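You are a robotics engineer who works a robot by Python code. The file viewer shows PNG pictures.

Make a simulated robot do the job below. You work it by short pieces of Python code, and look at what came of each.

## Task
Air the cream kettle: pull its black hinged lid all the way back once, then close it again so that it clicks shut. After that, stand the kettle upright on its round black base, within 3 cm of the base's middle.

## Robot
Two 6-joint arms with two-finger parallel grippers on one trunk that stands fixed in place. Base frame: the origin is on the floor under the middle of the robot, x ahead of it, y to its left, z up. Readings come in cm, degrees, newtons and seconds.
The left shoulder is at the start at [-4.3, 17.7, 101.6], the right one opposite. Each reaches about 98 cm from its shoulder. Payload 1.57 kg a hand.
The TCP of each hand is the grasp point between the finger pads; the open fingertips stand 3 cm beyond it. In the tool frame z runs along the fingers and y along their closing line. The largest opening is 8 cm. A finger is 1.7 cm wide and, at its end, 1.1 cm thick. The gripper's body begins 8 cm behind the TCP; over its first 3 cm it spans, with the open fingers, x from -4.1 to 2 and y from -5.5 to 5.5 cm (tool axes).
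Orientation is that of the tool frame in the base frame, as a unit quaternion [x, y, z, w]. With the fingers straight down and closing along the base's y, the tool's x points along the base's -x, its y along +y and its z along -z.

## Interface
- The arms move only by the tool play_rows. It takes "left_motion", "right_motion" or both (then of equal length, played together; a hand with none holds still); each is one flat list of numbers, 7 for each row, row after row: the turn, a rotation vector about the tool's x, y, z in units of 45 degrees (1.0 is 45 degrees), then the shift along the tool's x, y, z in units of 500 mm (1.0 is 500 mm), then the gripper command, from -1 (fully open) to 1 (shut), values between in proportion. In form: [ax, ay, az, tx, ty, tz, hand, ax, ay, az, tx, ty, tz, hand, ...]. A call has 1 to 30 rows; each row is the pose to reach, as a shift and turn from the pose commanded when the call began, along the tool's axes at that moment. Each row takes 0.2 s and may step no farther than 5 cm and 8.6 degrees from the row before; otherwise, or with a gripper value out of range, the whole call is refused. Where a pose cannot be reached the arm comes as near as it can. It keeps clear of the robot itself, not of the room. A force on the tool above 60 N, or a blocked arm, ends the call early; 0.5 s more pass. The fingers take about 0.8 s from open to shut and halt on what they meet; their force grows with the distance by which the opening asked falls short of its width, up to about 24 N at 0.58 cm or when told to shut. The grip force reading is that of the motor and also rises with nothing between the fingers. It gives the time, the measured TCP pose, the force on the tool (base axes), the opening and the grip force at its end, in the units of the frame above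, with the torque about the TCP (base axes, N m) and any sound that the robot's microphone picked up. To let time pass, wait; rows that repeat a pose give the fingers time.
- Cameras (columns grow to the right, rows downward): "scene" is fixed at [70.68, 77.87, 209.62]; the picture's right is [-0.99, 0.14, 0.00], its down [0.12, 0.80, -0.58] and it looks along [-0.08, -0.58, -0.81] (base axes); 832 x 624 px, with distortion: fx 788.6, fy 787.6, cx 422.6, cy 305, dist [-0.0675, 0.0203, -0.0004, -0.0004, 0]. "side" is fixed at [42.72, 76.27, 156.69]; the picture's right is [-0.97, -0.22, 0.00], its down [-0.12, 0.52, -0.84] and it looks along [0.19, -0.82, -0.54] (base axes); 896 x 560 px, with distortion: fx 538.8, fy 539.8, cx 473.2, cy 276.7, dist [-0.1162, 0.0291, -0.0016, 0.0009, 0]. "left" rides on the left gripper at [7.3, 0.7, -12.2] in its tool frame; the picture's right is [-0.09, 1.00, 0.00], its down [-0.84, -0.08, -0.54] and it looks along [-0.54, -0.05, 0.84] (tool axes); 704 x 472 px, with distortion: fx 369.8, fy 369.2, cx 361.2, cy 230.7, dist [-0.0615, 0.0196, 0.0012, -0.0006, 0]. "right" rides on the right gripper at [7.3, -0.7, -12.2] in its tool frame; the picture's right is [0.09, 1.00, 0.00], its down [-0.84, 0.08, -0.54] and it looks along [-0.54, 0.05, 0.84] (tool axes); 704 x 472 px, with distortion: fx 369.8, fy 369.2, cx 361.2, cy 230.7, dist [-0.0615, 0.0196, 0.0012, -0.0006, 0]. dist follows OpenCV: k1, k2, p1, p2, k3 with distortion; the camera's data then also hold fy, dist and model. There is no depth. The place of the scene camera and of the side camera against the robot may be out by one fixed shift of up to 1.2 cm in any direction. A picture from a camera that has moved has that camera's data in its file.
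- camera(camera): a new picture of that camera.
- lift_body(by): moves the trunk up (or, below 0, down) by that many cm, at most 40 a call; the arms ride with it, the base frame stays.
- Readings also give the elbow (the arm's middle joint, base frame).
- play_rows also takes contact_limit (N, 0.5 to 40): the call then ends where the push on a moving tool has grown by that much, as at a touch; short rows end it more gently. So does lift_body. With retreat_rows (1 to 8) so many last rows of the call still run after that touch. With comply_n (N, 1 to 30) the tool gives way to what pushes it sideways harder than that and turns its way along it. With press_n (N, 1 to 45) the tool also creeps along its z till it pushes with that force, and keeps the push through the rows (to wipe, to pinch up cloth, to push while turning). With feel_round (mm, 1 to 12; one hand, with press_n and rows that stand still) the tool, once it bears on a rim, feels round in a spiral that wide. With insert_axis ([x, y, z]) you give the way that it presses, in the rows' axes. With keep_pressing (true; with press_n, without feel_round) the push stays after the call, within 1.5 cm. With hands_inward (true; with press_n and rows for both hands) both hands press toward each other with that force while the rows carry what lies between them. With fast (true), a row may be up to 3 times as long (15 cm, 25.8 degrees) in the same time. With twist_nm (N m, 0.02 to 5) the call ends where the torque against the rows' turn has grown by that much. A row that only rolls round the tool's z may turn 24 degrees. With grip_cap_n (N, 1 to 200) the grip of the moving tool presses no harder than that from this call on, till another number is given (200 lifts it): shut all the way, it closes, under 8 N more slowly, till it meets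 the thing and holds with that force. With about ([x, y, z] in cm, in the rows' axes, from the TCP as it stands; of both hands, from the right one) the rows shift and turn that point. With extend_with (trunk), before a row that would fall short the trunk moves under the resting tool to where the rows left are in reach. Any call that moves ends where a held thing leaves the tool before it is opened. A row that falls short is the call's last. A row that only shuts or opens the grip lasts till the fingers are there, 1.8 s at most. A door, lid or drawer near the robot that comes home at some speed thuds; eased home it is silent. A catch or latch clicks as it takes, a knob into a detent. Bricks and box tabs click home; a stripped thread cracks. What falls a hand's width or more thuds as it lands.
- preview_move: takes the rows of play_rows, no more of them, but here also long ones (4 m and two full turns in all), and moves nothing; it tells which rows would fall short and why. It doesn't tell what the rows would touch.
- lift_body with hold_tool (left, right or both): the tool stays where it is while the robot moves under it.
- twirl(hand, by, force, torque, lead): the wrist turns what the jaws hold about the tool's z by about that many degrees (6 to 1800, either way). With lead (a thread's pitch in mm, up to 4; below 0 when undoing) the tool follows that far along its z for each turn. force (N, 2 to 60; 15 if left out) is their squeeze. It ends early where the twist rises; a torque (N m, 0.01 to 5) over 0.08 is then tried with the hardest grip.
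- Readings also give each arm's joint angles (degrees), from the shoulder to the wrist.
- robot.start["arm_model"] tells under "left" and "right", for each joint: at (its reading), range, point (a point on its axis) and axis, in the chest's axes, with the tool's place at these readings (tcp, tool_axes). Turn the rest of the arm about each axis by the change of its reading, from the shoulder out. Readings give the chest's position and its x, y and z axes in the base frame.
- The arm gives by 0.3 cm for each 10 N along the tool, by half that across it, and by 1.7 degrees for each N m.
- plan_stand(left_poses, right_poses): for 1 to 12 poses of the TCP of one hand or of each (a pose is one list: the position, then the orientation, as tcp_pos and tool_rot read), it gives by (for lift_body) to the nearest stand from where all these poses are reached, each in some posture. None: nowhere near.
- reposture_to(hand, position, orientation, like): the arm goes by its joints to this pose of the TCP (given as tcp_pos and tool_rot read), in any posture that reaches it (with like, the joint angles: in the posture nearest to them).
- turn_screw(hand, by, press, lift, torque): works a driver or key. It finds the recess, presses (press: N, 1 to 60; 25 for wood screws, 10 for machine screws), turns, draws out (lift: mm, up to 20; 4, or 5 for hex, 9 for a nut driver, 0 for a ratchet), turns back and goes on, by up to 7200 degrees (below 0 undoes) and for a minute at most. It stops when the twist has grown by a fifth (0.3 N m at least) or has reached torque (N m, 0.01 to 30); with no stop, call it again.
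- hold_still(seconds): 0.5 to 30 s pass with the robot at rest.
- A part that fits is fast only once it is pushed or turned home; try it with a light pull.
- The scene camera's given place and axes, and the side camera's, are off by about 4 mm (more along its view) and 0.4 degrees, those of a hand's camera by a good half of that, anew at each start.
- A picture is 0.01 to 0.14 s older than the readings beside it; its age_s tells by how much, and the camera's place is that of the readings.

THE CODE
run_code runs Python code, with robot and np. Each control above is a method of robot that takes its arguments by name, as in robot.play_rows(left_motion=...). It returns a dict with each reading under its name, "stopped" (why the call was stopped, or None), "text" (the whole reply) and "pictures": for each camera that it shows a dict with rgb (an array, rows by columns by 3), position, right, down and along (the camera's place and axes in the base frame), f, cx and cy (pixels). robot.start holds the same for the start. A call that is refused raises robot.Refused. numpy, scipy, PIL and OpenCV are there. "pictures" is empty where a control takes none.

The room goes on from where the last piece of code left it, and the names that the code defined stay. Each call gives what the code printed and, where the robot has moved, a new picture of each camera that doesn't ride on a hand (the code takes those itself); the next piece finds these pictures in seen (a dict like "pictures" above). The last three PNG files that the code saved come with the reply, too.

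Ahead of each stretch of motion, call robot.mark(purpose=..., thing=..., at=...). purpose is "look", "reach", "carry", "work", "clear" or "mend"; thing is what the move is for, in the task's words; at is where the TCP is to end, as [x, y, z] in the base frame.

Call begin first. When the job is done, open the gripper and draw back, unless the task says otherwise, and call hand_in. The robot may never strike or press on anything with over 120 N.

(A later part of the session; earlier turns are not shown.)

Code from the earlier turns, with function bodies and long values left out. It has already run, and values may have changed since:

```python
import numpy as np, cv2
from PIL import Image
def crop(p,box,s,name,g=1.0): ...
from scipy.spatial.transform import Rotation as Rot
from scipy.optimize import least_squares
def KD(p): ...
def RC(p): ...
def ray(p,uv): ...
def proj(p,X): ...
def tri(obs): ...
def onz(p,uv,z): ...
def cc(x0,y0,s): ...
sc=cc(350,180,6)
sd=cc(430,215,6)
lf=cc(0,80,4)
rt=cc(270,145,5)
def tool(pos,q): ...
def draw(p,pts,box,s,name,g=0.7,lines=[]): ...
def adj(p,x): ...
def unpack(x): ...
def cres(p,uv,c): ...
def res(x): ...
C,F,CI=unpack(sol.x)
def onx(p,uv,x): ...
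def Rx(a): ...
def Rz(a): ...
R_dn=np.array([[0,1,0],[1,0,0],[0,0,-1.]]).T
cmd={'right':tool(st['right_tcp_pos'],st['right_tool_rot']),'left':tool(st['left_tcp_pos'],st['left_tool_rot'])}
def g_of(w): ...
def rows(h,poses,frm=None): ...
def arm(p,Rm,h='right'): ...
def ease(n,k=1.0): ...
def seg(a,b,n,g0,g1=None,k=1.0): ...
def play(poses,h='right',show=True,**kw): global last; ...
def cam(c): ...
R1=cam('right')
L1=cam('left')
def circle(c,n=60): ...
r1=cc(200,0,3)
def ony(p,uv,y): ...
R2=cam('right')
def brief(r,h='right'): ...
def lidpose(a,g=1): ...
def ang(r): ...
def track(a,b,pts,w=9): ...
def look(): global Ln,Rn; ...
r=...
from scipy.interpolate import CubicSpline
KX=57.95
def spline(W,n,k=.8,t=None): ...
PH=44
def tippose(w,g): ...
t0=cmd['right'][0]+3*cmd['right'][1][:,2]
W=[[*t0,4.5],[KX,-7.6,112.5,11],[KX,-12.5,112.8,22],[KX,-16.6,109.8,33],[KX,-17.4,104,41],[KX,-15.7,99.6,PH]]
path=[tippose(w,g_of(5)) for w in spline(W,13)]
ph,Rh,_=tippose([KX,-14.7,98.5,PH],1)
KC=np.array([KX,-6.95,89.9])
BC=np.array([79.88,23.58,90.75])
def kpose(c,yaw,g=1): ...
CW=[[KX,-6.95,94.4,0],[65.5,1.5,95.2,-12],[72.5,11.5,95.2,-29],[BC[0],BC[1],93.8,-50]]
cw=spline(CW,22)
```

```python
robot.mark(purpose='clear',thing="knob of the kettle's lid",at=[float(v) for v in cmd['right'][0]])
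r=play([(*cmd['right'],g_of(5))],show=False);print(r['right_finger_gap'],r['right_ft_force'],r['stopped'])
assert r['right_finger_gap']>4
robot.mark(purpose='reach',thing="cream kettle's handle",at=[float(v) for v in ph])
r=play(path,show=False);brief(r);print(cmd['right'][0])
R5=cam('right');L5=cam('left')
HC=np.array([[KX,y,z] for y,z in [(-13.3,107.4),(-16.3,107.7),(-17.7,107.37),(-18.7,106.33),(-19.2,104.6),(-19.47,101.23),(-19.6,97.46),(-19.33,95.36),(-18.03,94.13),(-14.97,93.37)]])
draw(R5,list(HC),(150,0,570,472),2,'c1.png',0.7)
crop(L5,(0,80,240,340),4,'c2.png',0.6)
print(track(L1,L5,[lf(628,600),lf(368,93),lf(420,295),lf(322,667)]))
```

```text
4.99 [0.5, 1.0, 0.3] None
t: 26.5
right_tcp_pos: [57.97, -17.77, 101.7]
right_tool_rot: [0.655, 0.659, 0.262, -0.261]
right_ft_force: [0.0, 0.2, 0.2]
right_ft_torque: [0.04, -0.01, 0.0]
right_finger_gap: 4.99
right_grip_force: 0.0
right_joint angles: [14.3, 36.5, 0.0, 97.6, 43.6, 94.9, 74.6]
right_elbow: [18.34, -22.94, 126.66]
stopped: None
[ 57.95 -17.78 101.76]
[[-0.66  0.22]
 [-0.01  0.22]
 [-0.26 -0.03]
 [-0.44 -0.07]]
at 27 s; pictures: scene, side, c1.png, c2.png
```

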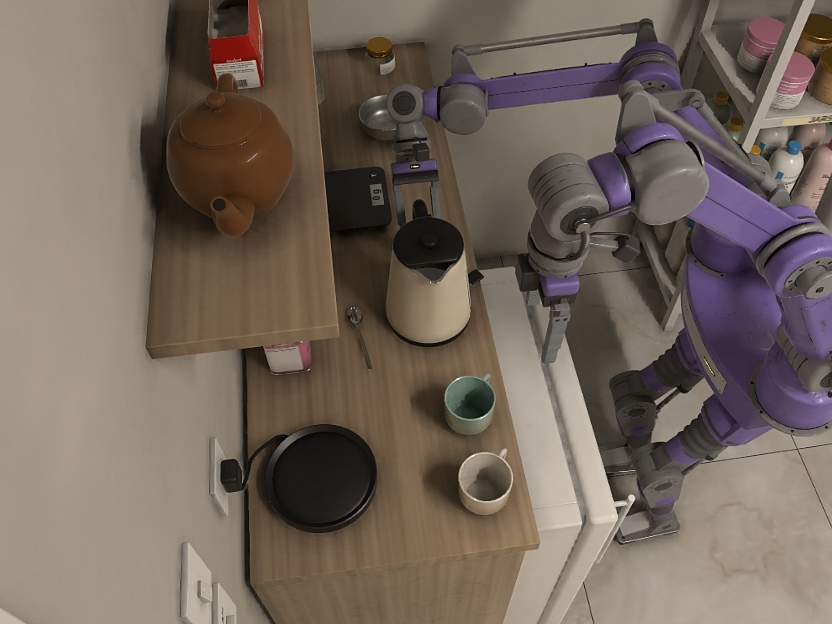

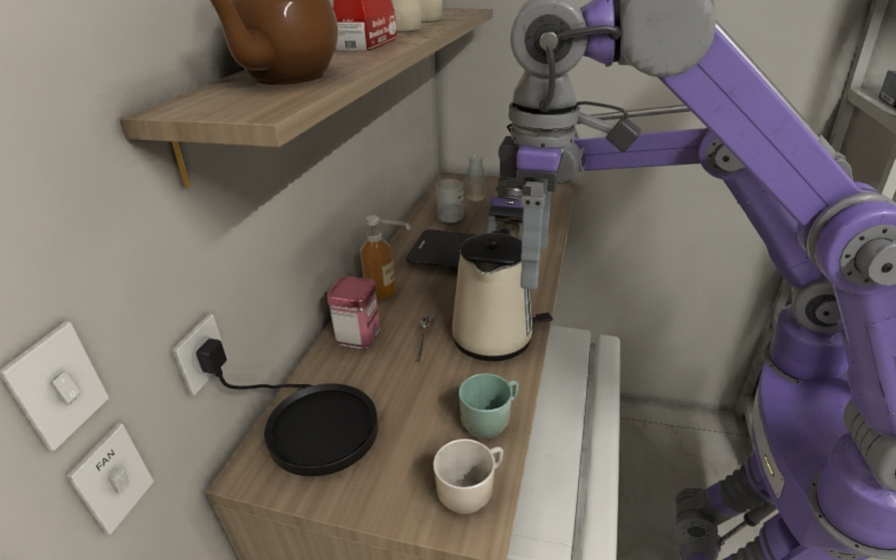

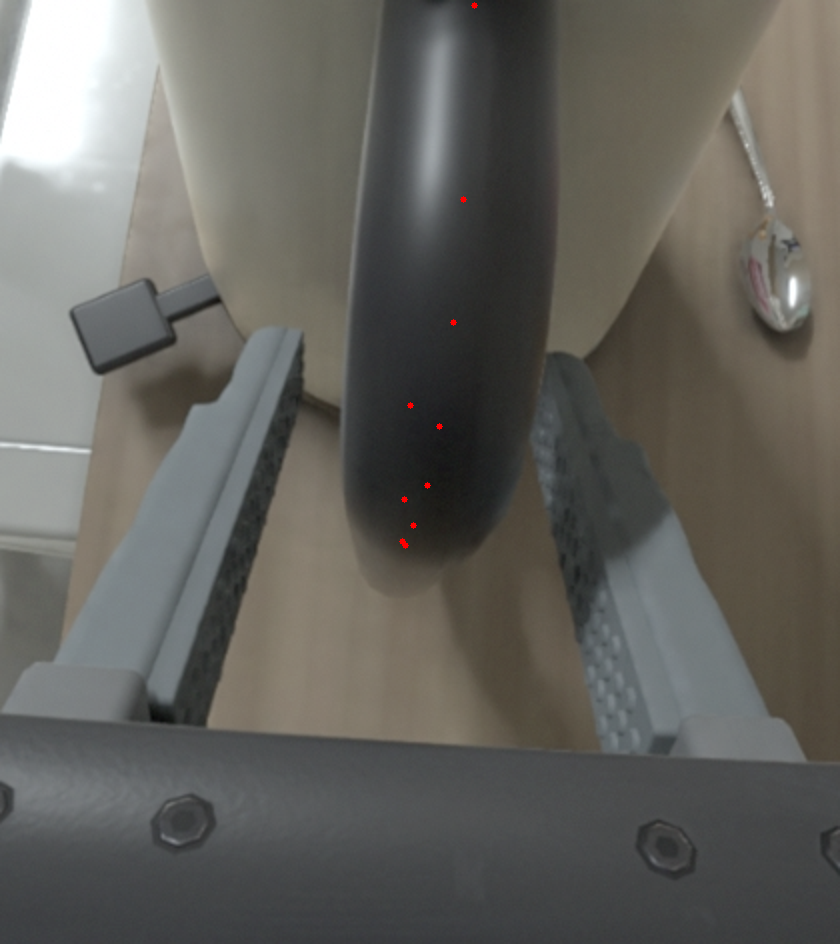

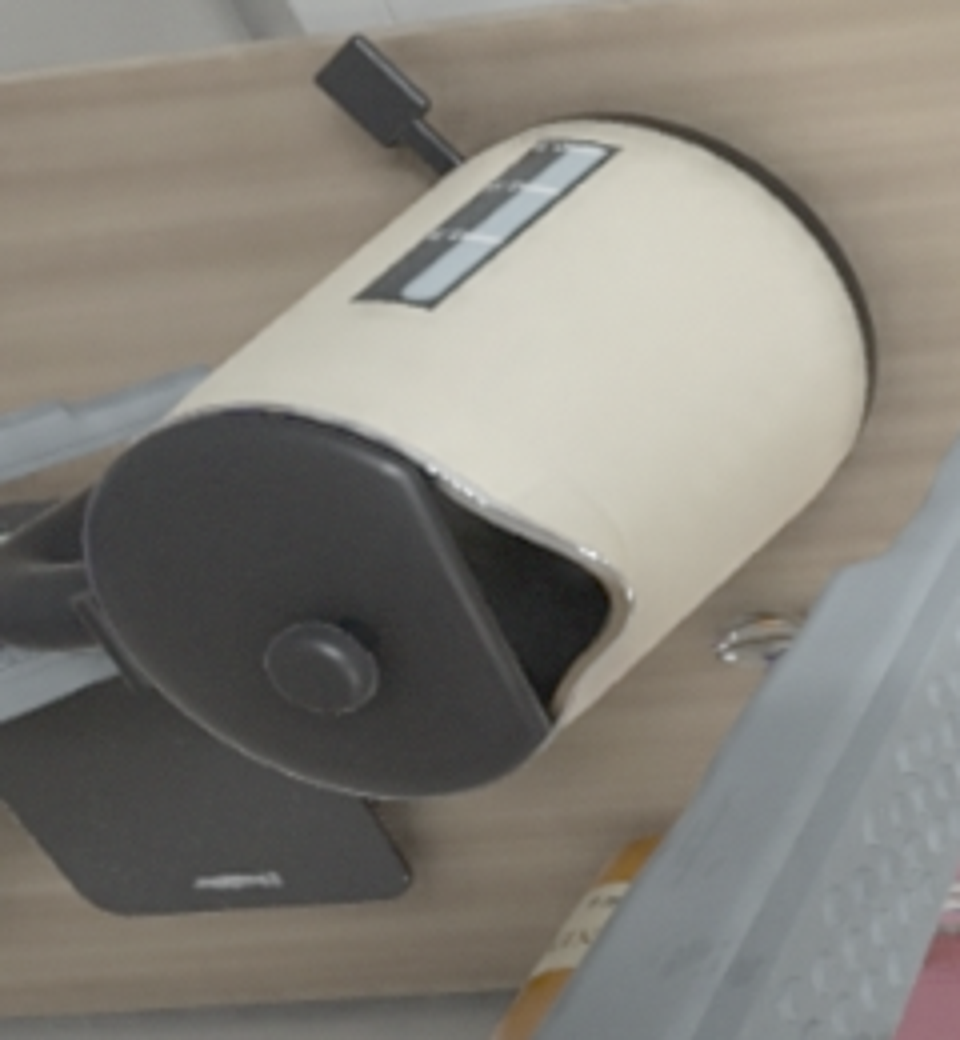

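```python
KX=57.9
tg=tippose([KX,-14.3,98.4,PH],1)
ps=seg(cmd['right'],tg[:2],7,g_of(3.0),k=0)
r=play(ps,show=False,contact_limit=2.0);brief(r)
print('tip',cmd['right'][0]+3*cmd['right'][1][:,2])
R6=cam('right');L6=cam('left')
draw(R6,list(HC),(150,0,570,472),2,'c1.png',0.7)
print(track(L1,L6,[lf(628,600),lf(368,93),lf(420,295),lf(322,667)]))
```

```text
t: 28.4
right_tcp_pos: [58.09, -16.36, 100.42]
right_tool_rot: [0.655, 0.659, 0.262, -0.261]
right_ft_force: [-1.0, 0.1, 0.1]
right_ft_torque: [-0.02, 0.03, -0.02]
right_finger_gap: 2.99
right_grip_force: 0.0
right_joint angles: [13.0, 36.5, 0.0, 99.7, 43.7, 94.0, 75.6]
right_elbow: [18.37, -22.19, 126.41]
stopped: None
tip [ 57.9 -14.3  98.4]
[[-0.27 -0.18]
 [-0.25 -0.19]
 [-0.19 -0.08]
 [-0.33 -0.09]]
at 28 s; pictures: scene, side, c1.png
```

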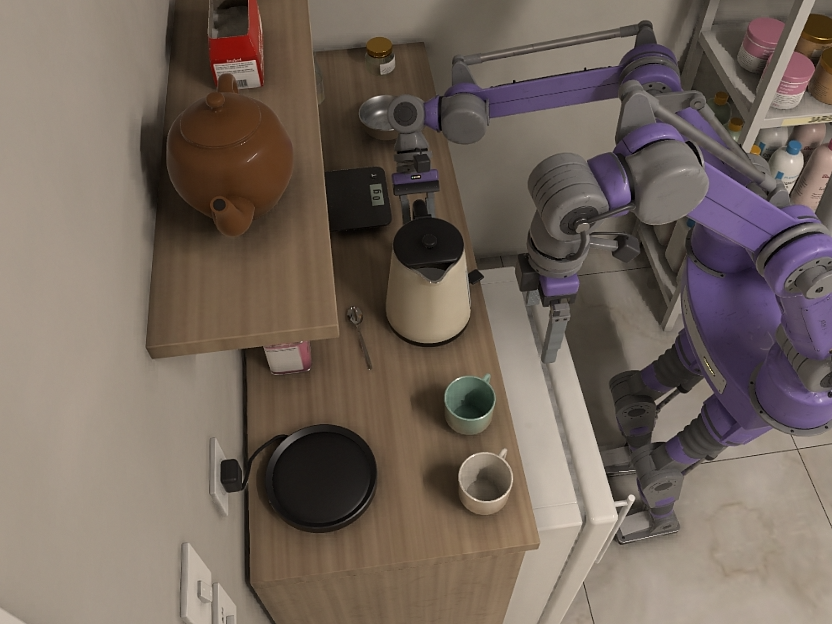

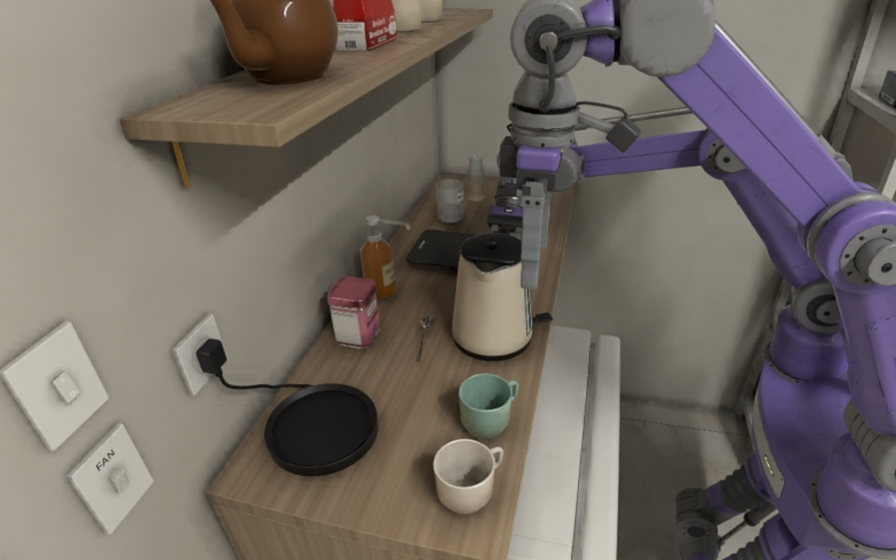

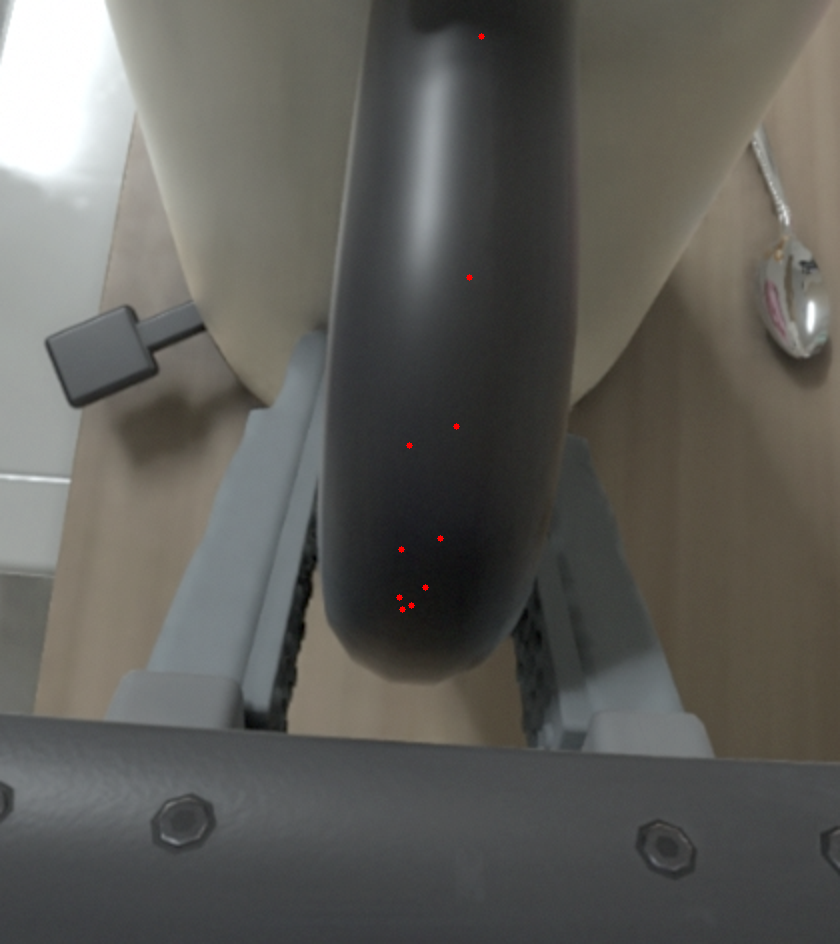

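```python
ph,Rh=cmd['right']
KC=np.array([57.92,-6.97,89.9])
r=play([(ph,Rh,1)],show=False);brief(r)
assert 1.7<r['right_finger_gap']<2.6
R7=cam('right');L7=cam('left');S7=cam('scene');D7=cam('side');T7=tool(r['right_tcp_pos'],r['right_tool_rot'])
print(track(L1,L7,[lf(628,600),lf(368,93),lf(420,295),lf(322,667)]))
robot.mark(purpose='carry',thing="cream kettle, onto its round black base",at=[float(v) for v in kpose(BC,-50)[0]])
r=play(seg((ph,Rh),(ph+[0,0,4.2],Rx(2)@Rh),7,1),show=False);brief(r)
R8=cam('right');L8=cam('left');S8=cam('scene');D8=cam('side')
Image.fromarray(np.hstack([R7['rgb'][:,130:590],R8['rgb'][:,130:590]])).save('c1.png')
crop(D8,(430,195,570,375),5,'c2.png',0.6)
crop(L8,(0,60,260,340),4,'c3.png',0.6)
```

```text
t: 29.2
right_tcp_pos: [58.06, -16.37, 100.45]
right_tool_rot: [0.655, 0.659, 0.262, -0.261]
right_ft_force: [-0.9, 0.0, -0.1]
right_mean force: [0.28, -0.2, 0.06]
right_ft_torque: [-0.02, -0.06, 0.02]
right_finger_gap: 2.28
right_grip_force: 23.8
right_joint angles: [13.0, 36.5, 0.0, 99.7, 43.7, 94.0, 75.6]
right_elbow: [18.37, -22.19, 126.41]
stopped: None
[[-0.39  0.16]
 [ 0.01  0.1 ]
 [-0.15 -0.05]
 [-0.33 -0.03]]
t: 31.0
right_tcp_pos: [57.95, -16.33, 104.48]
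right_tool_rot: [0.653, 0.657, 0.267, -0.267]
right_ft_force: [-0.2, 1.9, -12.2]
right_ft_torque: [-0.61, 0.01, -0.01]
right_finger_gap: 2.31
right_grip_force: 24.0
right_joint angles: [13.2, 35.0, 0.0, 94.0, 44.6, 94.5, 75.5]
right_elbow: [18.08, -22.4, 126.99]
stopped: None
at 31 s; pictures: scene, side, c1.png, c2.png, c3.png
```

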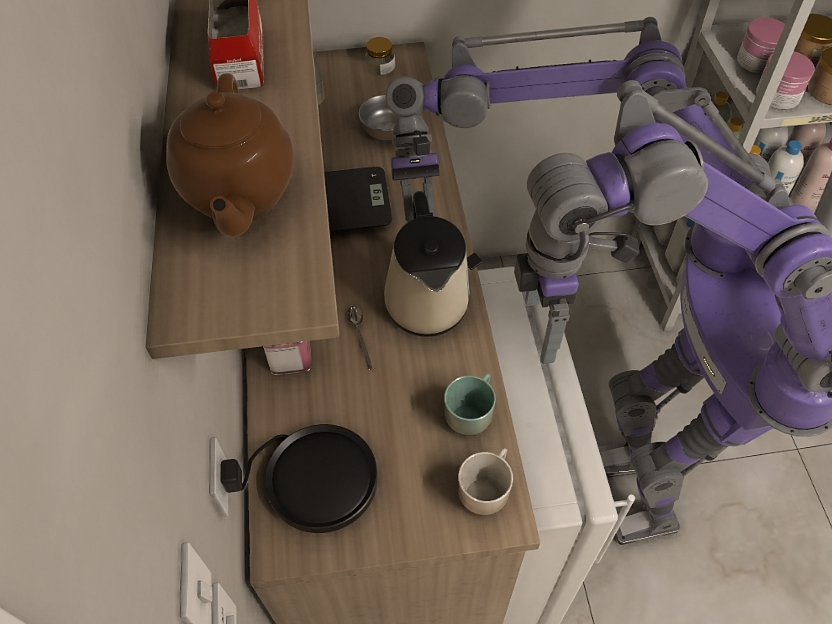

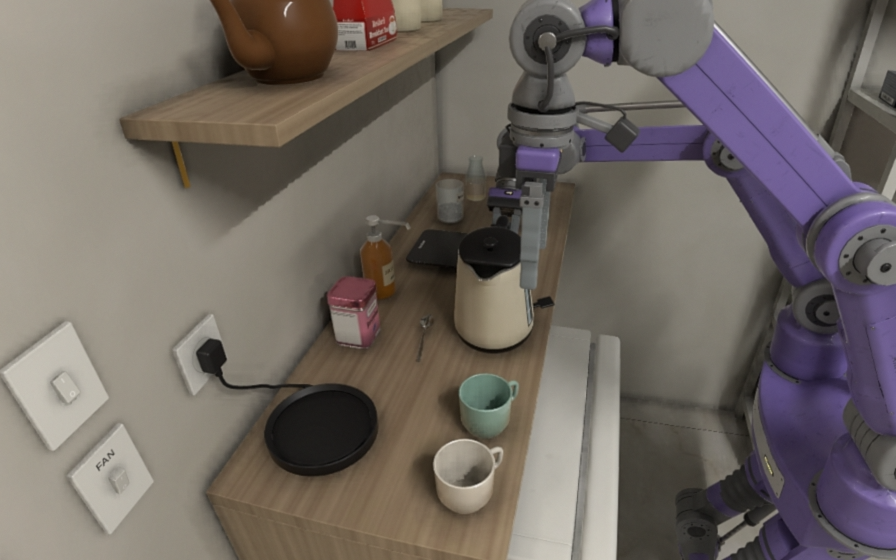

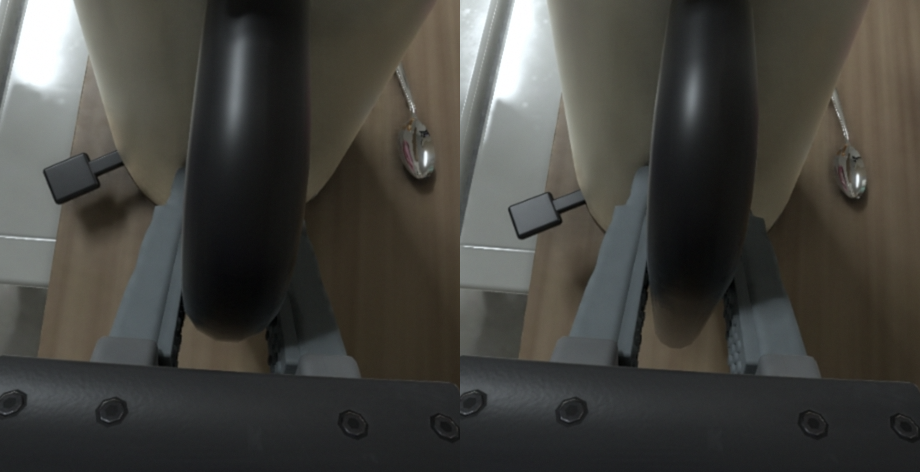

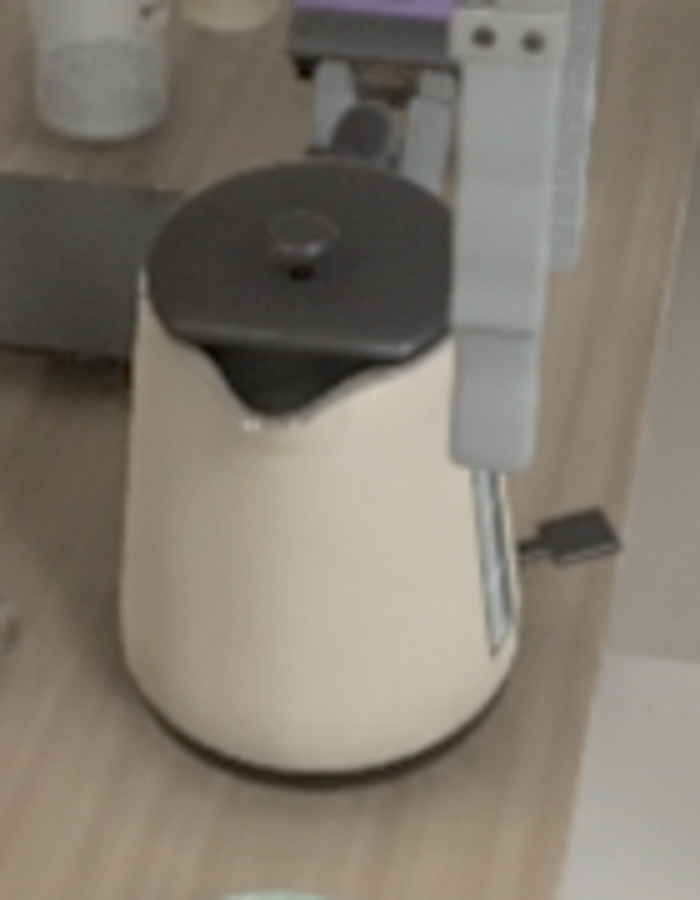

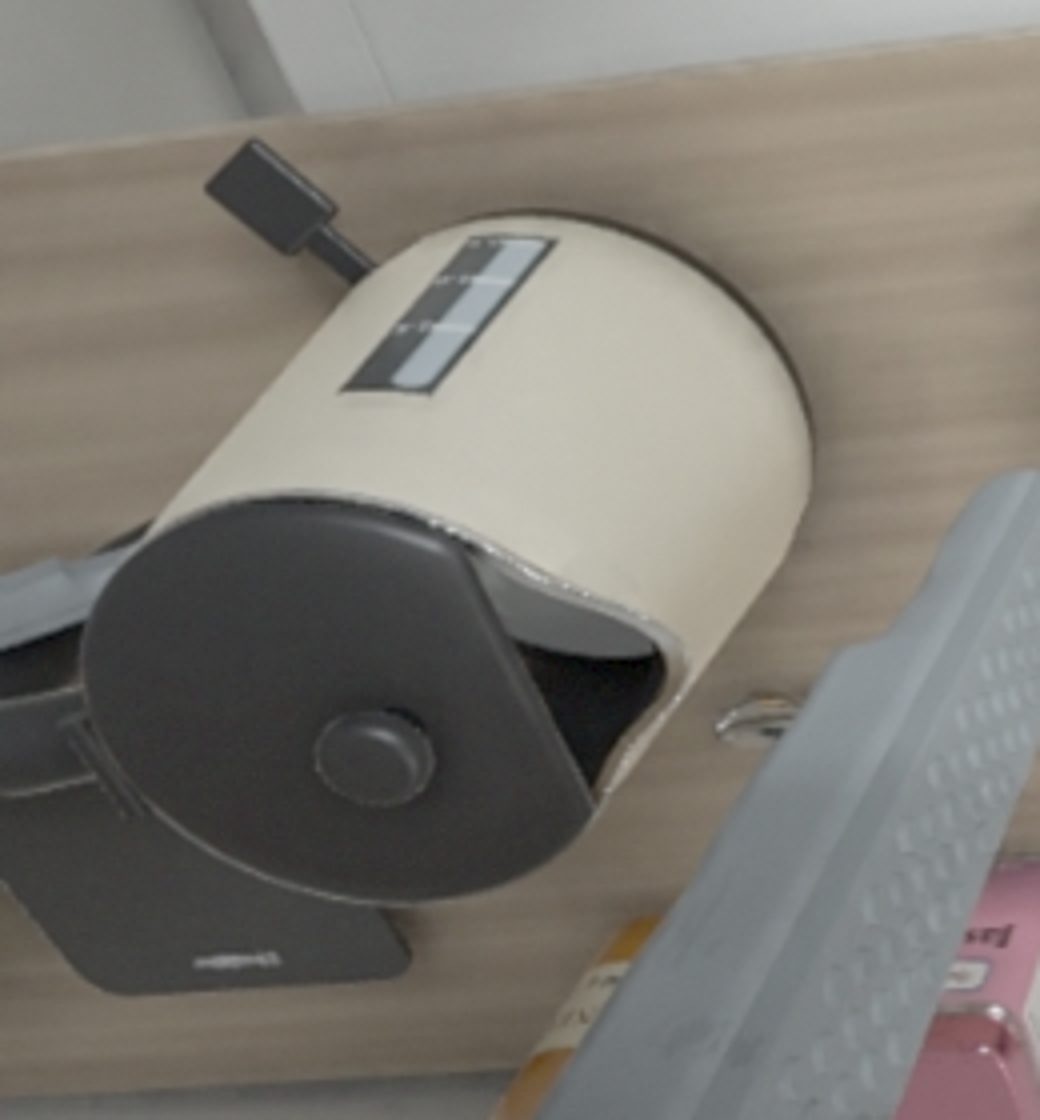

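```python
l8=cc(0,60,4);d8=cc(430,195,5)
# kettle model points, at the start pose
MP={'knob':tri([(C['left'],lf(322,667)),(C['right'],rt(602,793)),(C['side'],sd(372,160))])[0],
'lever':tri([(C['left'],lf(368,93)),(C['right'],rt(386,105)),(C['side'],sd(685,607)),(R7,(130+69,178))])[0],
'gTR':tri([(C['left'],lf(434,309)),(C['right'],rt(657,426))])[0],
'gTL':tri([(C['left'],lf(353,300)),(C['right'],rt(581,407))])[0],
'gBR':tri([(C['left'],lf(623,148)),(C['right'],rt(647,211))])[0],
'chord':tri([(C['left'],lf(553,730)),(R1,r1(712,260))])[0],
'h-':F['h-']}
print(MP)
def kfit(obs):
    def f(x):
        Rm=Rot.from_rotvec(np.radians(x[3:])).as_matrix()
        return np.concatenate([proj(p,KC+x[:3]+Rm@(MP[k]-KC))[0]-uv for k,p,uv in obs])
    s=least_squares(f,np.zeros(6)); return s.x,s.fun
x8,e=kfit([('knob',L8,l8(374,758)),('lever',L8,l8(266,200)),('gTR',L8,l8(433,394)),('gTL',L8,l8(339,392)),('gBR',L8,l8(559,238)),('chord',L8,l8(596,808)),('h-',L8,l8(68,726)),
('knob',D8,d8(302,236)),('lever',D8,d8(578,531)),('lever',R8,(130+533-460,215))])
print(x8,e)
T8=tool(r['right_tcp_pos'],r['right_tool_rot'])
Rk=Rot.from_rotvec(np.radians(x8[3:])).as_matrix()
for nm,q in dict(tipU=[.85,0,3],tip=[0,0,3],tcp=[0,0,0],b2=[0,0,-2],b4=[0,0,-4],b6=[0,0,-6]).items():
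    print(nm,T7[0]+T7[1]@q, KC+Rk.T@(T8[0]+T8[1]@q-KC-x8[:3]))
print('front edge',KC+x8[:3]+Rk@[0,7.6,0])
# water level: where the edge of the grey disc meets the inner wall
def wall(p,uv,Rk=np.eye(3),t=np.zeros(3)):
    o,d=ray(p,uv);out=[]
    for z in np.arange(108,89,-2.):
        X=onz(p,uv,z);Y=Rk.T@(X-KC-t); out.append((z,round(np.hypot(Y[0],Y[1]),2),round(7.85-0.113*(Y[2]-2.1)-.25,2)))
    return np.array(out).T
print(wall(R2,r1(490,192)));print(wall(R1,r1(470,220)));print(wall(C['scene'],sc(480,528)));print(wall(L8,l8(610,659),Rk,x8[:3]))
```

```text
{'knob': array([ 58.14,  -5.72, 111.52]), 'lever': array([ 48.32, -12.56,  91.97]), 'gTR': array([ 51.98,  -4.53, 103.82]), 'gTL': array([ 51.53,  -6.65, 103.81]), 'gBR': array([50.75, -4.03, 93.11]), 'chord': array([ 62.1 ,  -2.74, 109.1 ]), 'h-': array([ 56.67, -13.18, 109.43])}
[ -0.18  -2.31   1.25 -10.89  -0.21   0.98] [-0.11  0.51  0.08  0.79 -0.82  0.44  0.04  0.66  0.47  0.48  0.27 -0.06
  0.38 -0.54  1.49  1.06  1.29  0.36 -0.31  0.05]
tipU [ 58.05 -13.69  98.85] [ 58.06 -13.46 100.64]
tip [ 58.06 -14.31  98.27] [ 58.06 -13.94  99.95]
tcp [ 58.06 -16.37 100.45] [ 58.03 -16.41 101.66]
b2 [ 58.06 -17.74 101.9 ] [ 58.01 -18.05 102.8 ]
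b4 [ 58.06 -19.12 103.36] [ 58.   -19.7  103.94]
b6 [ 58.06 -20.49 104.81] [ 57.98 -21.34 105.08]
front edge [57.62 -1.82 89.72]
[[108.   106.   104.   102.   100.    98.    96.    94.    92.    90.  ]
 [  6.37   6.3    6.23   6.15   6.08   6.01   5.94   5.86   5.79   5.72]
 [  5.79   6.02   6.24   6.47   6.7    6.92   7.15   7.37   7.6    7.83]]
[[108.   106.   104.   102.   100.    98.    96.    94.    92.    90.  ]
 [  4.69   5.07   5.44   5.82   6.19   6.57   6.94   7.32   7.69   8.07]
 [  5.79   6.02   6.24   6.47   6.7    6.92   7.15   7.37   7.6    7.83]]
[[108.   106.   104.   102.   100.    98.    96.    94.    92.    90.  ]
 [  4.09   2.49   0.89   0.74   2.33   3.93   5.53   7.14   8.74  10.34]
 [  5.79   6.02   6.24   6.47   6.7    6.92   7.15   7.37   7.6    7.83]]
[[108.   106.   104.   102.   100.    98.    96.    94.    92.    90.  ]
 [  5.86   4.99   4.49   4.48   4.96   5.81   6.89   8.12   9.43  10.8 ]
 [  5.77   6.03   6.28   6.53   6.79   7.04   7.29   7.55   7.8    8.06]]
at 31 s; pictures: none, as the robot has not moved
```

```python
K2=np.array([57.75,-9.4,89.9]);Y2=1.0
pt=K2+Rz(Y2)@Rk.T@(T8[0]-KC-x8[:3]);Rt=Rx(.5)@Rz(Y2)@Rk.T@T8[1]
print(pt,Rot.from_matrix(Rt@R_dn.T).as_rotvec(degrees=True))
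robot.mark(purpose='mend',thing="cream kettle: set it flat again, as it pivoted in the grip",at=[float(v) for v in pt])
ps=seg(cmd['right'],(pt,Rt),8,1)
ps=[(p+np.array([0,-.07,.07])*np.sin(np.pi*s),Rm,g) for (p,Rm,g),s in zip(ps,ease(8))]
r=play(ps,show=False,contact_limit=22);brief(r)
L9=cam('left');D9=cam('side');R9=cam('right')
crop(R9,(100,0,600,472),2,'c1.png',0.7)
crop(D9,(430,195,570,375),5,'c2.png',0.6)
crop(L9,(0,60,260,340),4,'c3.png',0.6)
```

```text
[ 58.03 -18.84 101.66] [55.74  0.27  0.23]
t: 33.2
right_tcp_pos: [58.05, -18.88, 101.59]
right_tool_rot: [0.623, 0.628, 0.33, -0.33]
right_ft_force: [0.2, 1.1, -8.9]
right_ft_torque: [-0.11, 0.04, 0.08]
right_finger_gap: 2.31
right_grip_force: 23.9
right_joint angles: [17.8, 40.9, 0.0, 101.0, 55.1, 101.0, 73.9]
right_elbow: [20.08, -24.6, 124.73]
stopped: None
at 33 s; pictures: scene, side, c1.png, c2.png, c3.png
```

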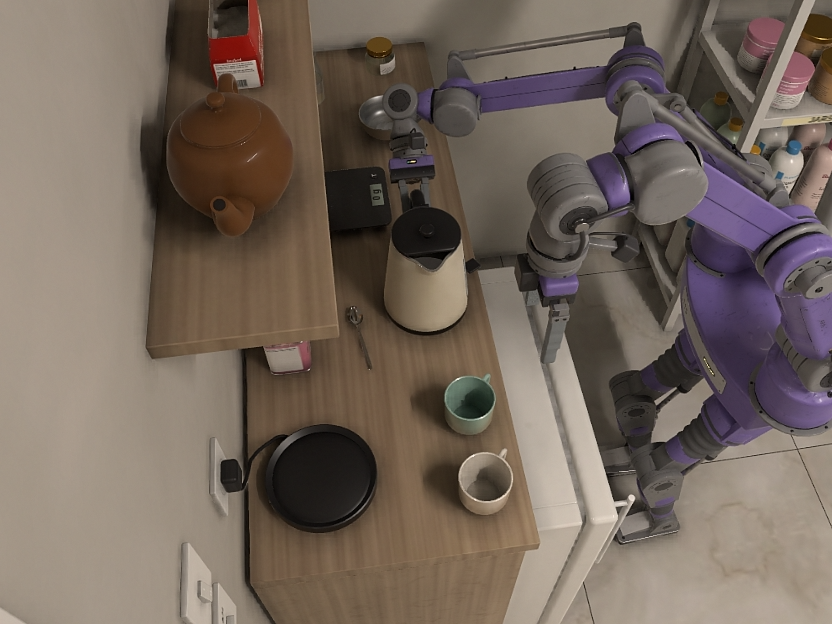

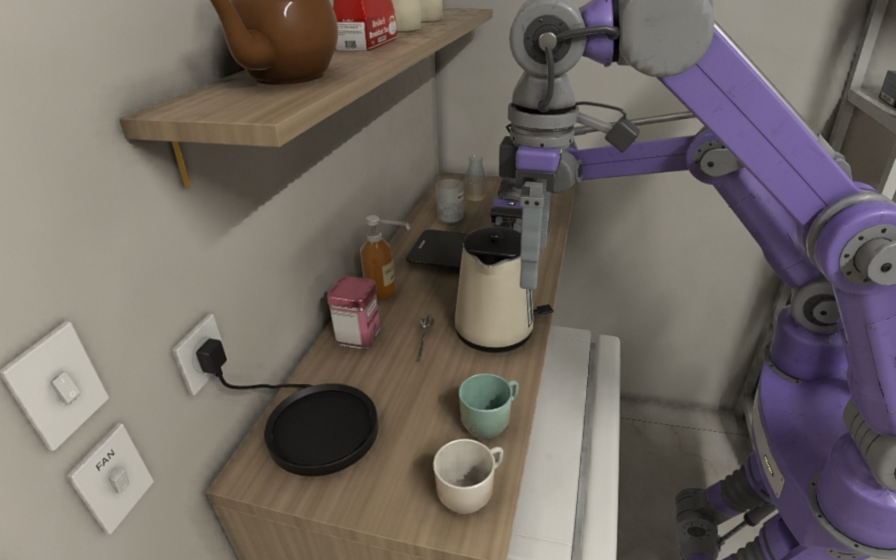

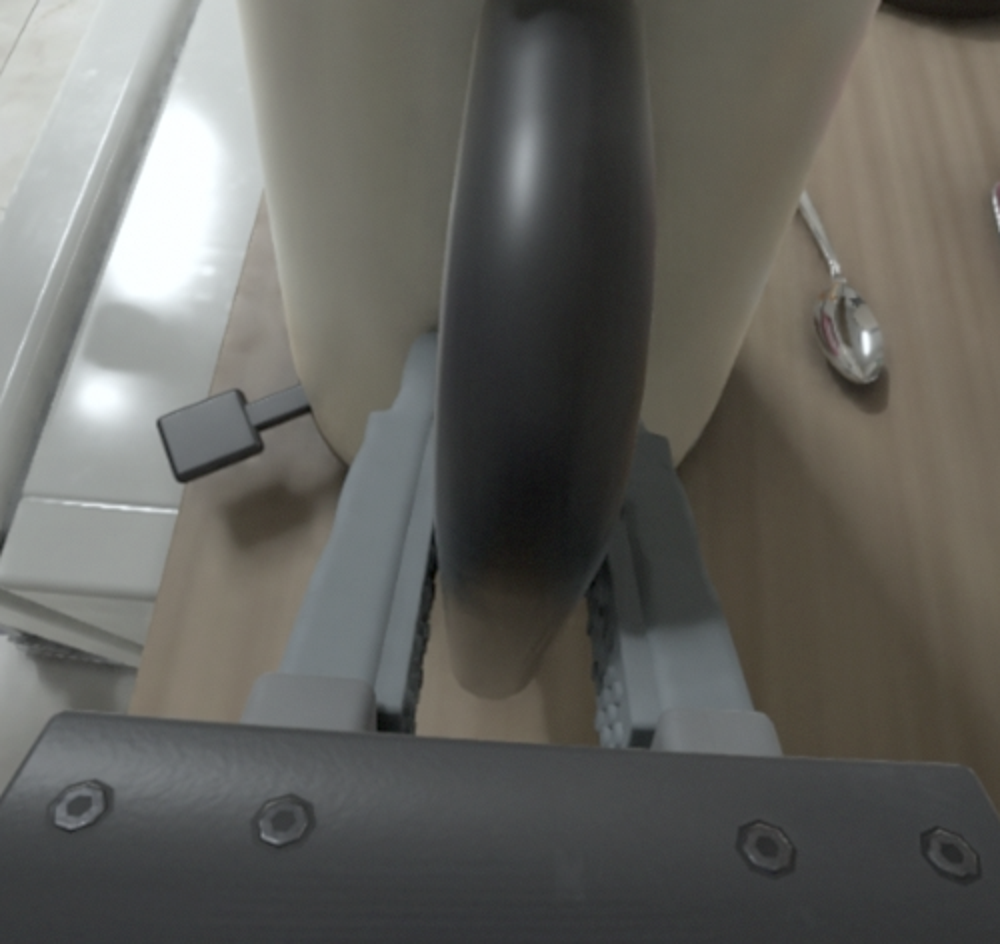

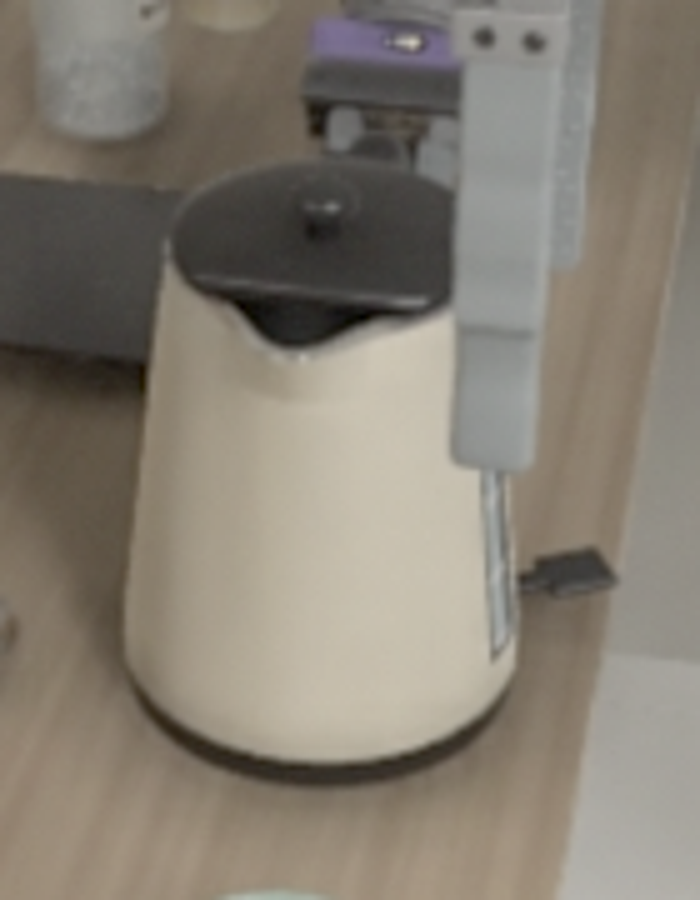

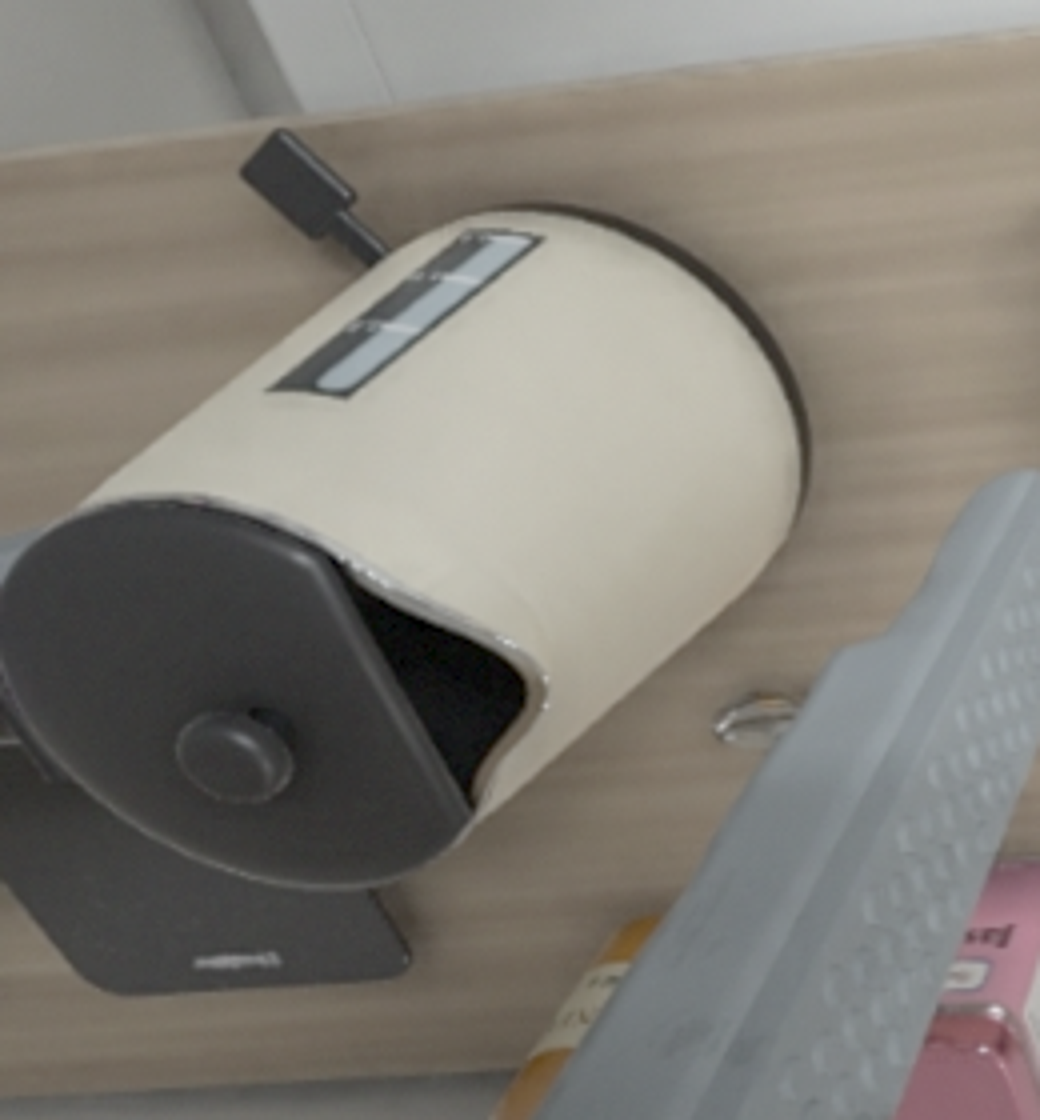

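```python
r9=cc(100,0,2)
x9,e=kfit([('knob',L9,l8(234,757)),('lever',L9,l8(293,186)),('gTR',L9,l8(346,399)),('gTL',L9,l8(265,390)),('gBR',L9,l8(546,237)),('chord',L9,l8(473,815)),
('knob',D9,d8(323,199)),('lever',D9,d8(574,567)),('lever',R9,r9(207,434))])
print(x9,e)
# kettle model, in its own frame (origin: middle of its foot)
HL=spline(HC-np.array([57.95,-6.93,89.9]),80,k=0)
LV=np.array([np.array([-9.65,-5.6,0])*s+[0,0,2.1] for s in np.linspace(.7,1.05,6)])
def kdist(X):
    rr=np.hypot(X[:,0],X[:,1])-(7.85-.113*np.maximum(X[:,2]-2.1,0))
    body=np.maximum(rr,X[:,2]-21)
    hd=np.linalg.norm(X[:,None]-HL[None],axis=2).min(1)-1.2
    lv=np.linalg.norm(X[:,None]-LV[None],axis=2).min(1)-1.6
    return body.min(),hd.min(),lv.min()
def boxpts(xr,yr,zr,d=.4):
    g=[np.linspace(a,b,max(2,int(abs(b-a)/d)+1)) for a,b in (xr,yr,zr)]
    return np.array(np.meshgrid(*g)).reshape(3,-1).T
def hand(w):
    f=lambda s:np.vstack([boxpts((-.87,.87),(s*w/2,s*(w/2+1.1)),(0.3,3)),boxpts((-.9,.9),(s*w/2,s*(w/2+1.5)),(-8,.3))])
    return [f(-1),f(1),np.vstack([boxpts((-4.1,2),(-5.5,5.5),(-13,-8),1.),boxpts((5.5,10),(-3,2),(-16,-11),1.)])]
def clear(p,Rm,w,K,yaw):
    return np.array([kdist((p+h@Rm.T-K)@Rz(yaw)) for h in hand(w)])
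def Ry(a): return Rot.from_euler('y',a,degrees=True).as_matrix()
def ori(yaw,pitch,roll): return Rz(yaw)@Rx(90-pitch)@R_dn@Rz(roll)
K3=KC+x9[:3];K3[2]=89.9;Y3=x9[5]
Rf=ori(-90+Y3,22,36);print(Rf)
for z in (11,12,12.6,13,13.4,13.8,14.2):
    best=None
    for y in np.arange(-12.9,-11.6,.05):
        for w in np.arange(3.8,5.4,.05):
            c=np.array([kdist((Rz(Y3)@np.array([0,y,z])+h@Rf.T)@Rz(Y3))[1] for h in hand(w)[:2]])
            if c.min()>0:
                if best is None or w<best[0]: best=(w,y,c)
                break
    print(z,best)
```

```text
[-0.2  -2.47 -0.01 -0.09 -0.11  1.54] [-0.08  0.59  0.12  0.71 -0.08  0.    0.06  0.8   0.63 -0.27  0.17 -0.02
  1.58  0.57  1.46  0.17 -0.13  0.25]
[[ 0.32 -0.2   0.93]
 [-0.58 -0.81  0.02]
 [ 0.75 -0.54 -0.37]]
11 (np.float64(4.599999999999997), np.float64(-12.549999999999995), array([0.01, 0.07]))
12 (np.float64(4.599999999999997), np.float64(-12.449999999999994), array([0., 0.]))
12.6 (np.float64(4.699999999999997), np.float64(-12.399999999999993), array([0.  , 0.01]))
13 (np.float64(4.849999999999996), np.float64(-12.349999999999993), array([0.01, 0.04]))
13.4 None
13.8 None
14.2 None
at 33 s; pictures: none, as the robot has not moved
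```

```python
def swing(w,g):
    z,e,yaw,pitch,roll,y=w
    Rm=ori(yaw,pitch,roll); return (K3+Rz(Y3)@np.array([0,y,z])-e*Rm[:,2],Rm,g)
SW=[[13.55,-3.45,0.3,34.3,0,-12.3],[12.6,1.5,-9,31,4,-12.4],[11.4,4,-36,27,15,-12.5],[10.8,3.4,-71,23.5,29,-12.55],[10.8,0,-90+Y3,22,35.5,-12.55]]
sw=spline(SW,18,k=.7,t=[0,1,2,3,4])
path=[swing(w,g_of(6.5)) for w in sw]
print(swing(SW[0],0)[0],cmd['right'][0])
prev=cmd['right'][1]
for p,Rm,g in path:
    print(p,clear(p,Rm,6.5,K3,Y3).ravel().round(1),np.array(arm(p,Rm)),round(np.degrees(Rot.from_matrix(prev.T@Rm).magnitude()),1));prev=Rm
ph,Rh,_=swing([12.7,0,-90+Y3,22,35.5,-12.4],1)
def kpose(c,yaw,g=1): return (np.array(c)+Rz(yaw)@(ph-K3),Rz(yaw)@Rh,g)
CW=[[K3[0],K3[1],94.4,0],[65.5,2,95.2,-1],[72.3,13.5,95.2,-2],[BC[0],BC[1],93.8,-3]]
cw=spline(CW,22)
for w in cw[::2]:
    p,Rm,_=kpose(w[:3],w[3]); X=p+np.vstack(hand(4.6))@Rm.T
    dt=np.hypot(np.maximum(80-X[:,0],0),np.maximum(np.abs(X[:,1]+.6)-3.6,0)).min()
    print(w,'mug',round(np.linalg.norm(w[:2]-[54.5,16.1])-12.1,1),'tin',round(np.linalg.norm(w[:2]-[80.2,np.clip(w[1],-4,2.8)])-7.9,1),'fingers-tin',round(dt,1),np.array(arm(p,Rm)),p-22*Rm[:,2])
print(robot.preview_move(right_motion=rows('right',path+[(ph,Rh,1)]+[kpose(w[:3],w[3]) for w in cw[0::3]]+[kpose(BC,-3)]))['text'])
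```

```text
[ 58.04 -18.89 101.51] [ 58.03 -18.84 101.66]
[ 58.06 -19.3  101.72] [ 0.6  2.   7.   0.9  2.  11.5  8.3  2.7 15.7] [ 57.1 -18.2 101.1] 0.7
[ 58.09 -19.92 102.03] [ 1.1  2.   7.6  1.6  2.  11.9  9.   3.4 16.2] [ 57.2 -18.9 101.1] 1.1
[ 58.1  -20.71 102.41] [ 1.8  2.   8.3  2.5  2.  12.5 10.   4.3 16.8] [ 57.2 -19.8 101.1] 1.6
[ 58.07 -21.63 102.79] [ 2.6  2.   9.   3.5  2.  13.1 11.1  5.4 17.5] [ 57.  -20.8 100.7] 2.4
[ 57.96 -22.6  103.14] [ 3.4  2.   9.7  4.6  2.  13.8 12.2  6.4 18. ] [ 56.4 -22.1  99.6] 3.7
[ 57.72 -23.52 103.36] [ 4.   2.  10.3  5.8  1.9 14.4 13.2  7.4 18.2] [ 55.1 -23.4  97.2] 5.7
[ 57.29 -24.27 103.41] [ 4.3  1.9 10.6  7.   1.9 14.8 14.   8.3 18. ] [ 53.  -24.7  93.1] 8.1
[ 56.68 -24.73 103.32] [ 4.3  1.8 10.7  7.9  2.  15.  14.   8.9 17.2] [ 49.8 -25.8  87. ] 10.4
[ 55.96 -24.82 103.12] [ 4.   1.7 10.6  8.7  2.1 14.8 13.4  9.3 15.9] [ 45.8 -26.   78.5] 12.4
[ 55.32 -24.51 102.85] [ 3.5  1.5 10.5  8.9  2.1 14.4 12.4  9.4 14.4] [ 41.4 -25.   67.7] 13.6
[ 54.95 -23.92 102.54] [ 2.8  1.3 10.5  8.7  1.9 13.8 11.1  9.2 13. ] [ 37.4 -22.4  55.4] 13.4
[ 54.97 -23.27 102.21] [ 2.1  1.2 10.7  8.3  1.6 13.2  9.6  8.7 11.7] [ 34.6 -18.8  43.4] 11.6
[ 55.35 -22.74 101.88] [ 1.7  1.  11.   8.   1.3 12.7  8.   8.  10.6] [ 33.2 -15.1  33.8] 8.7
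[ 55.95 -22.38 101.56] [ 1.6  0.9 11.1  7.7  1.  12.2  6.5  7.1  9.7] [ 32.7 -12.1  27.1] 6.0
[ 56.61 -22.17 101.26] [ 1.6  0.9 11.2  7.6  0.9 11.8  5.1  6.2  9. ] [ 32.8 -10.   22.7] 4.2
[ 57.23 -22.05 101.02] [ 1.5  0.8 11.3  7.5  0.9 11.5  4.1  5.4  8.5] [33.  -8.5 19.9] 3.0
[ 57.72 -22.   100.83] [ 1.5  0.8 11.3  7.5  0.9 11.3  3.3  4.8  8.2] [33.3 -7.4 18.1] 2.1
[ 58.06 -21.99 100.7 ] [ 1.5  0.8 11.4  7.5  0.8 11.2  2.8  4.4  8. ] [33.5 -6.8 17.2] 1.4
[58.05 -8.99 94.44 -0.04] mug 13.2 tin 14.8 fingers-tin 23.1 [35.9 -6.  16.8] [ 37.98 -21.92 115.38]
[59.3  -7.24 94.58 -0.19] mug 11.7 tin 13.3 fingers-tin 21.1 [36.9 -3.4 15.8] [ 39.19 -20.12 115.52]
[61.2  -4.55 94.79 -0.43] mug 9.6 tin 11.1 fingers-tin 18.0 [38.6  0.4 15.1] [ 41.04 -17.34 115.73]
[63.53 -1.1  95.03 -0.73] mug 7.3 tin 8.8 fingers-tin 14.4 [41.   4.9 15.6] [ 43.31 -13.79 115.97]
[66.05  2.91 95.24 -1.08] mug 5.4 tin 6.3 fingers-tin 10.5 [43.7  9.5 17.6] [ 45.75  -9.65 116.18]
[68.57  7.28 95.37 -1.45] mug 4.5 tin 4.6 fingers-tin 7.6 [46.8 13.9 20.4] [ 48.19  -5.15 116.31]
[71.11 11.62 95.31 -1.83] mug 5.1 tin 4.8 fingers-tin 5.2 [50.2 17.8 23.4] [ 50.65  -0.68 116.25]
[73.7  15.57 95.01 -2.19] mug 7.1 tin 6.4 fingers-tin 3.2 [53.6 20.8 26. ] [ 53.17   3.4  115.96]
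[76.17 18.9  94.58 -2.52] mug 9.7 tin 8.7 fingers-tin 1.8 [56.8 23.  28.1] [ 55.56   6.85 115.52]
[78.19 21.48 94.16 -2.78] mug 12.2 tin 10.9 fingers-tin 2.8 [59.5 24.4 29.5] [ 57.53   9.53 115.1 ]
[79.53 23.15 93.88 -2.96] mug 13.9 tin 12.5 fingers-tin 4.3 [61.2 25.3 30.4] [ 58.84  11.26 114.82]
right hand would fall short: row 17, 18, 19, 20, 21, 22, 23, 24, 25, 26, 27, 28 (row 17: joint 6 at its end (1 is at the shoulder); short by 0.5 cm and 2.0 degrees; another posture of the arm reaches the last pose; with extend_with the robot looks for a place from which the rows are in reach)
at 33 s; pictures: scene, side
```

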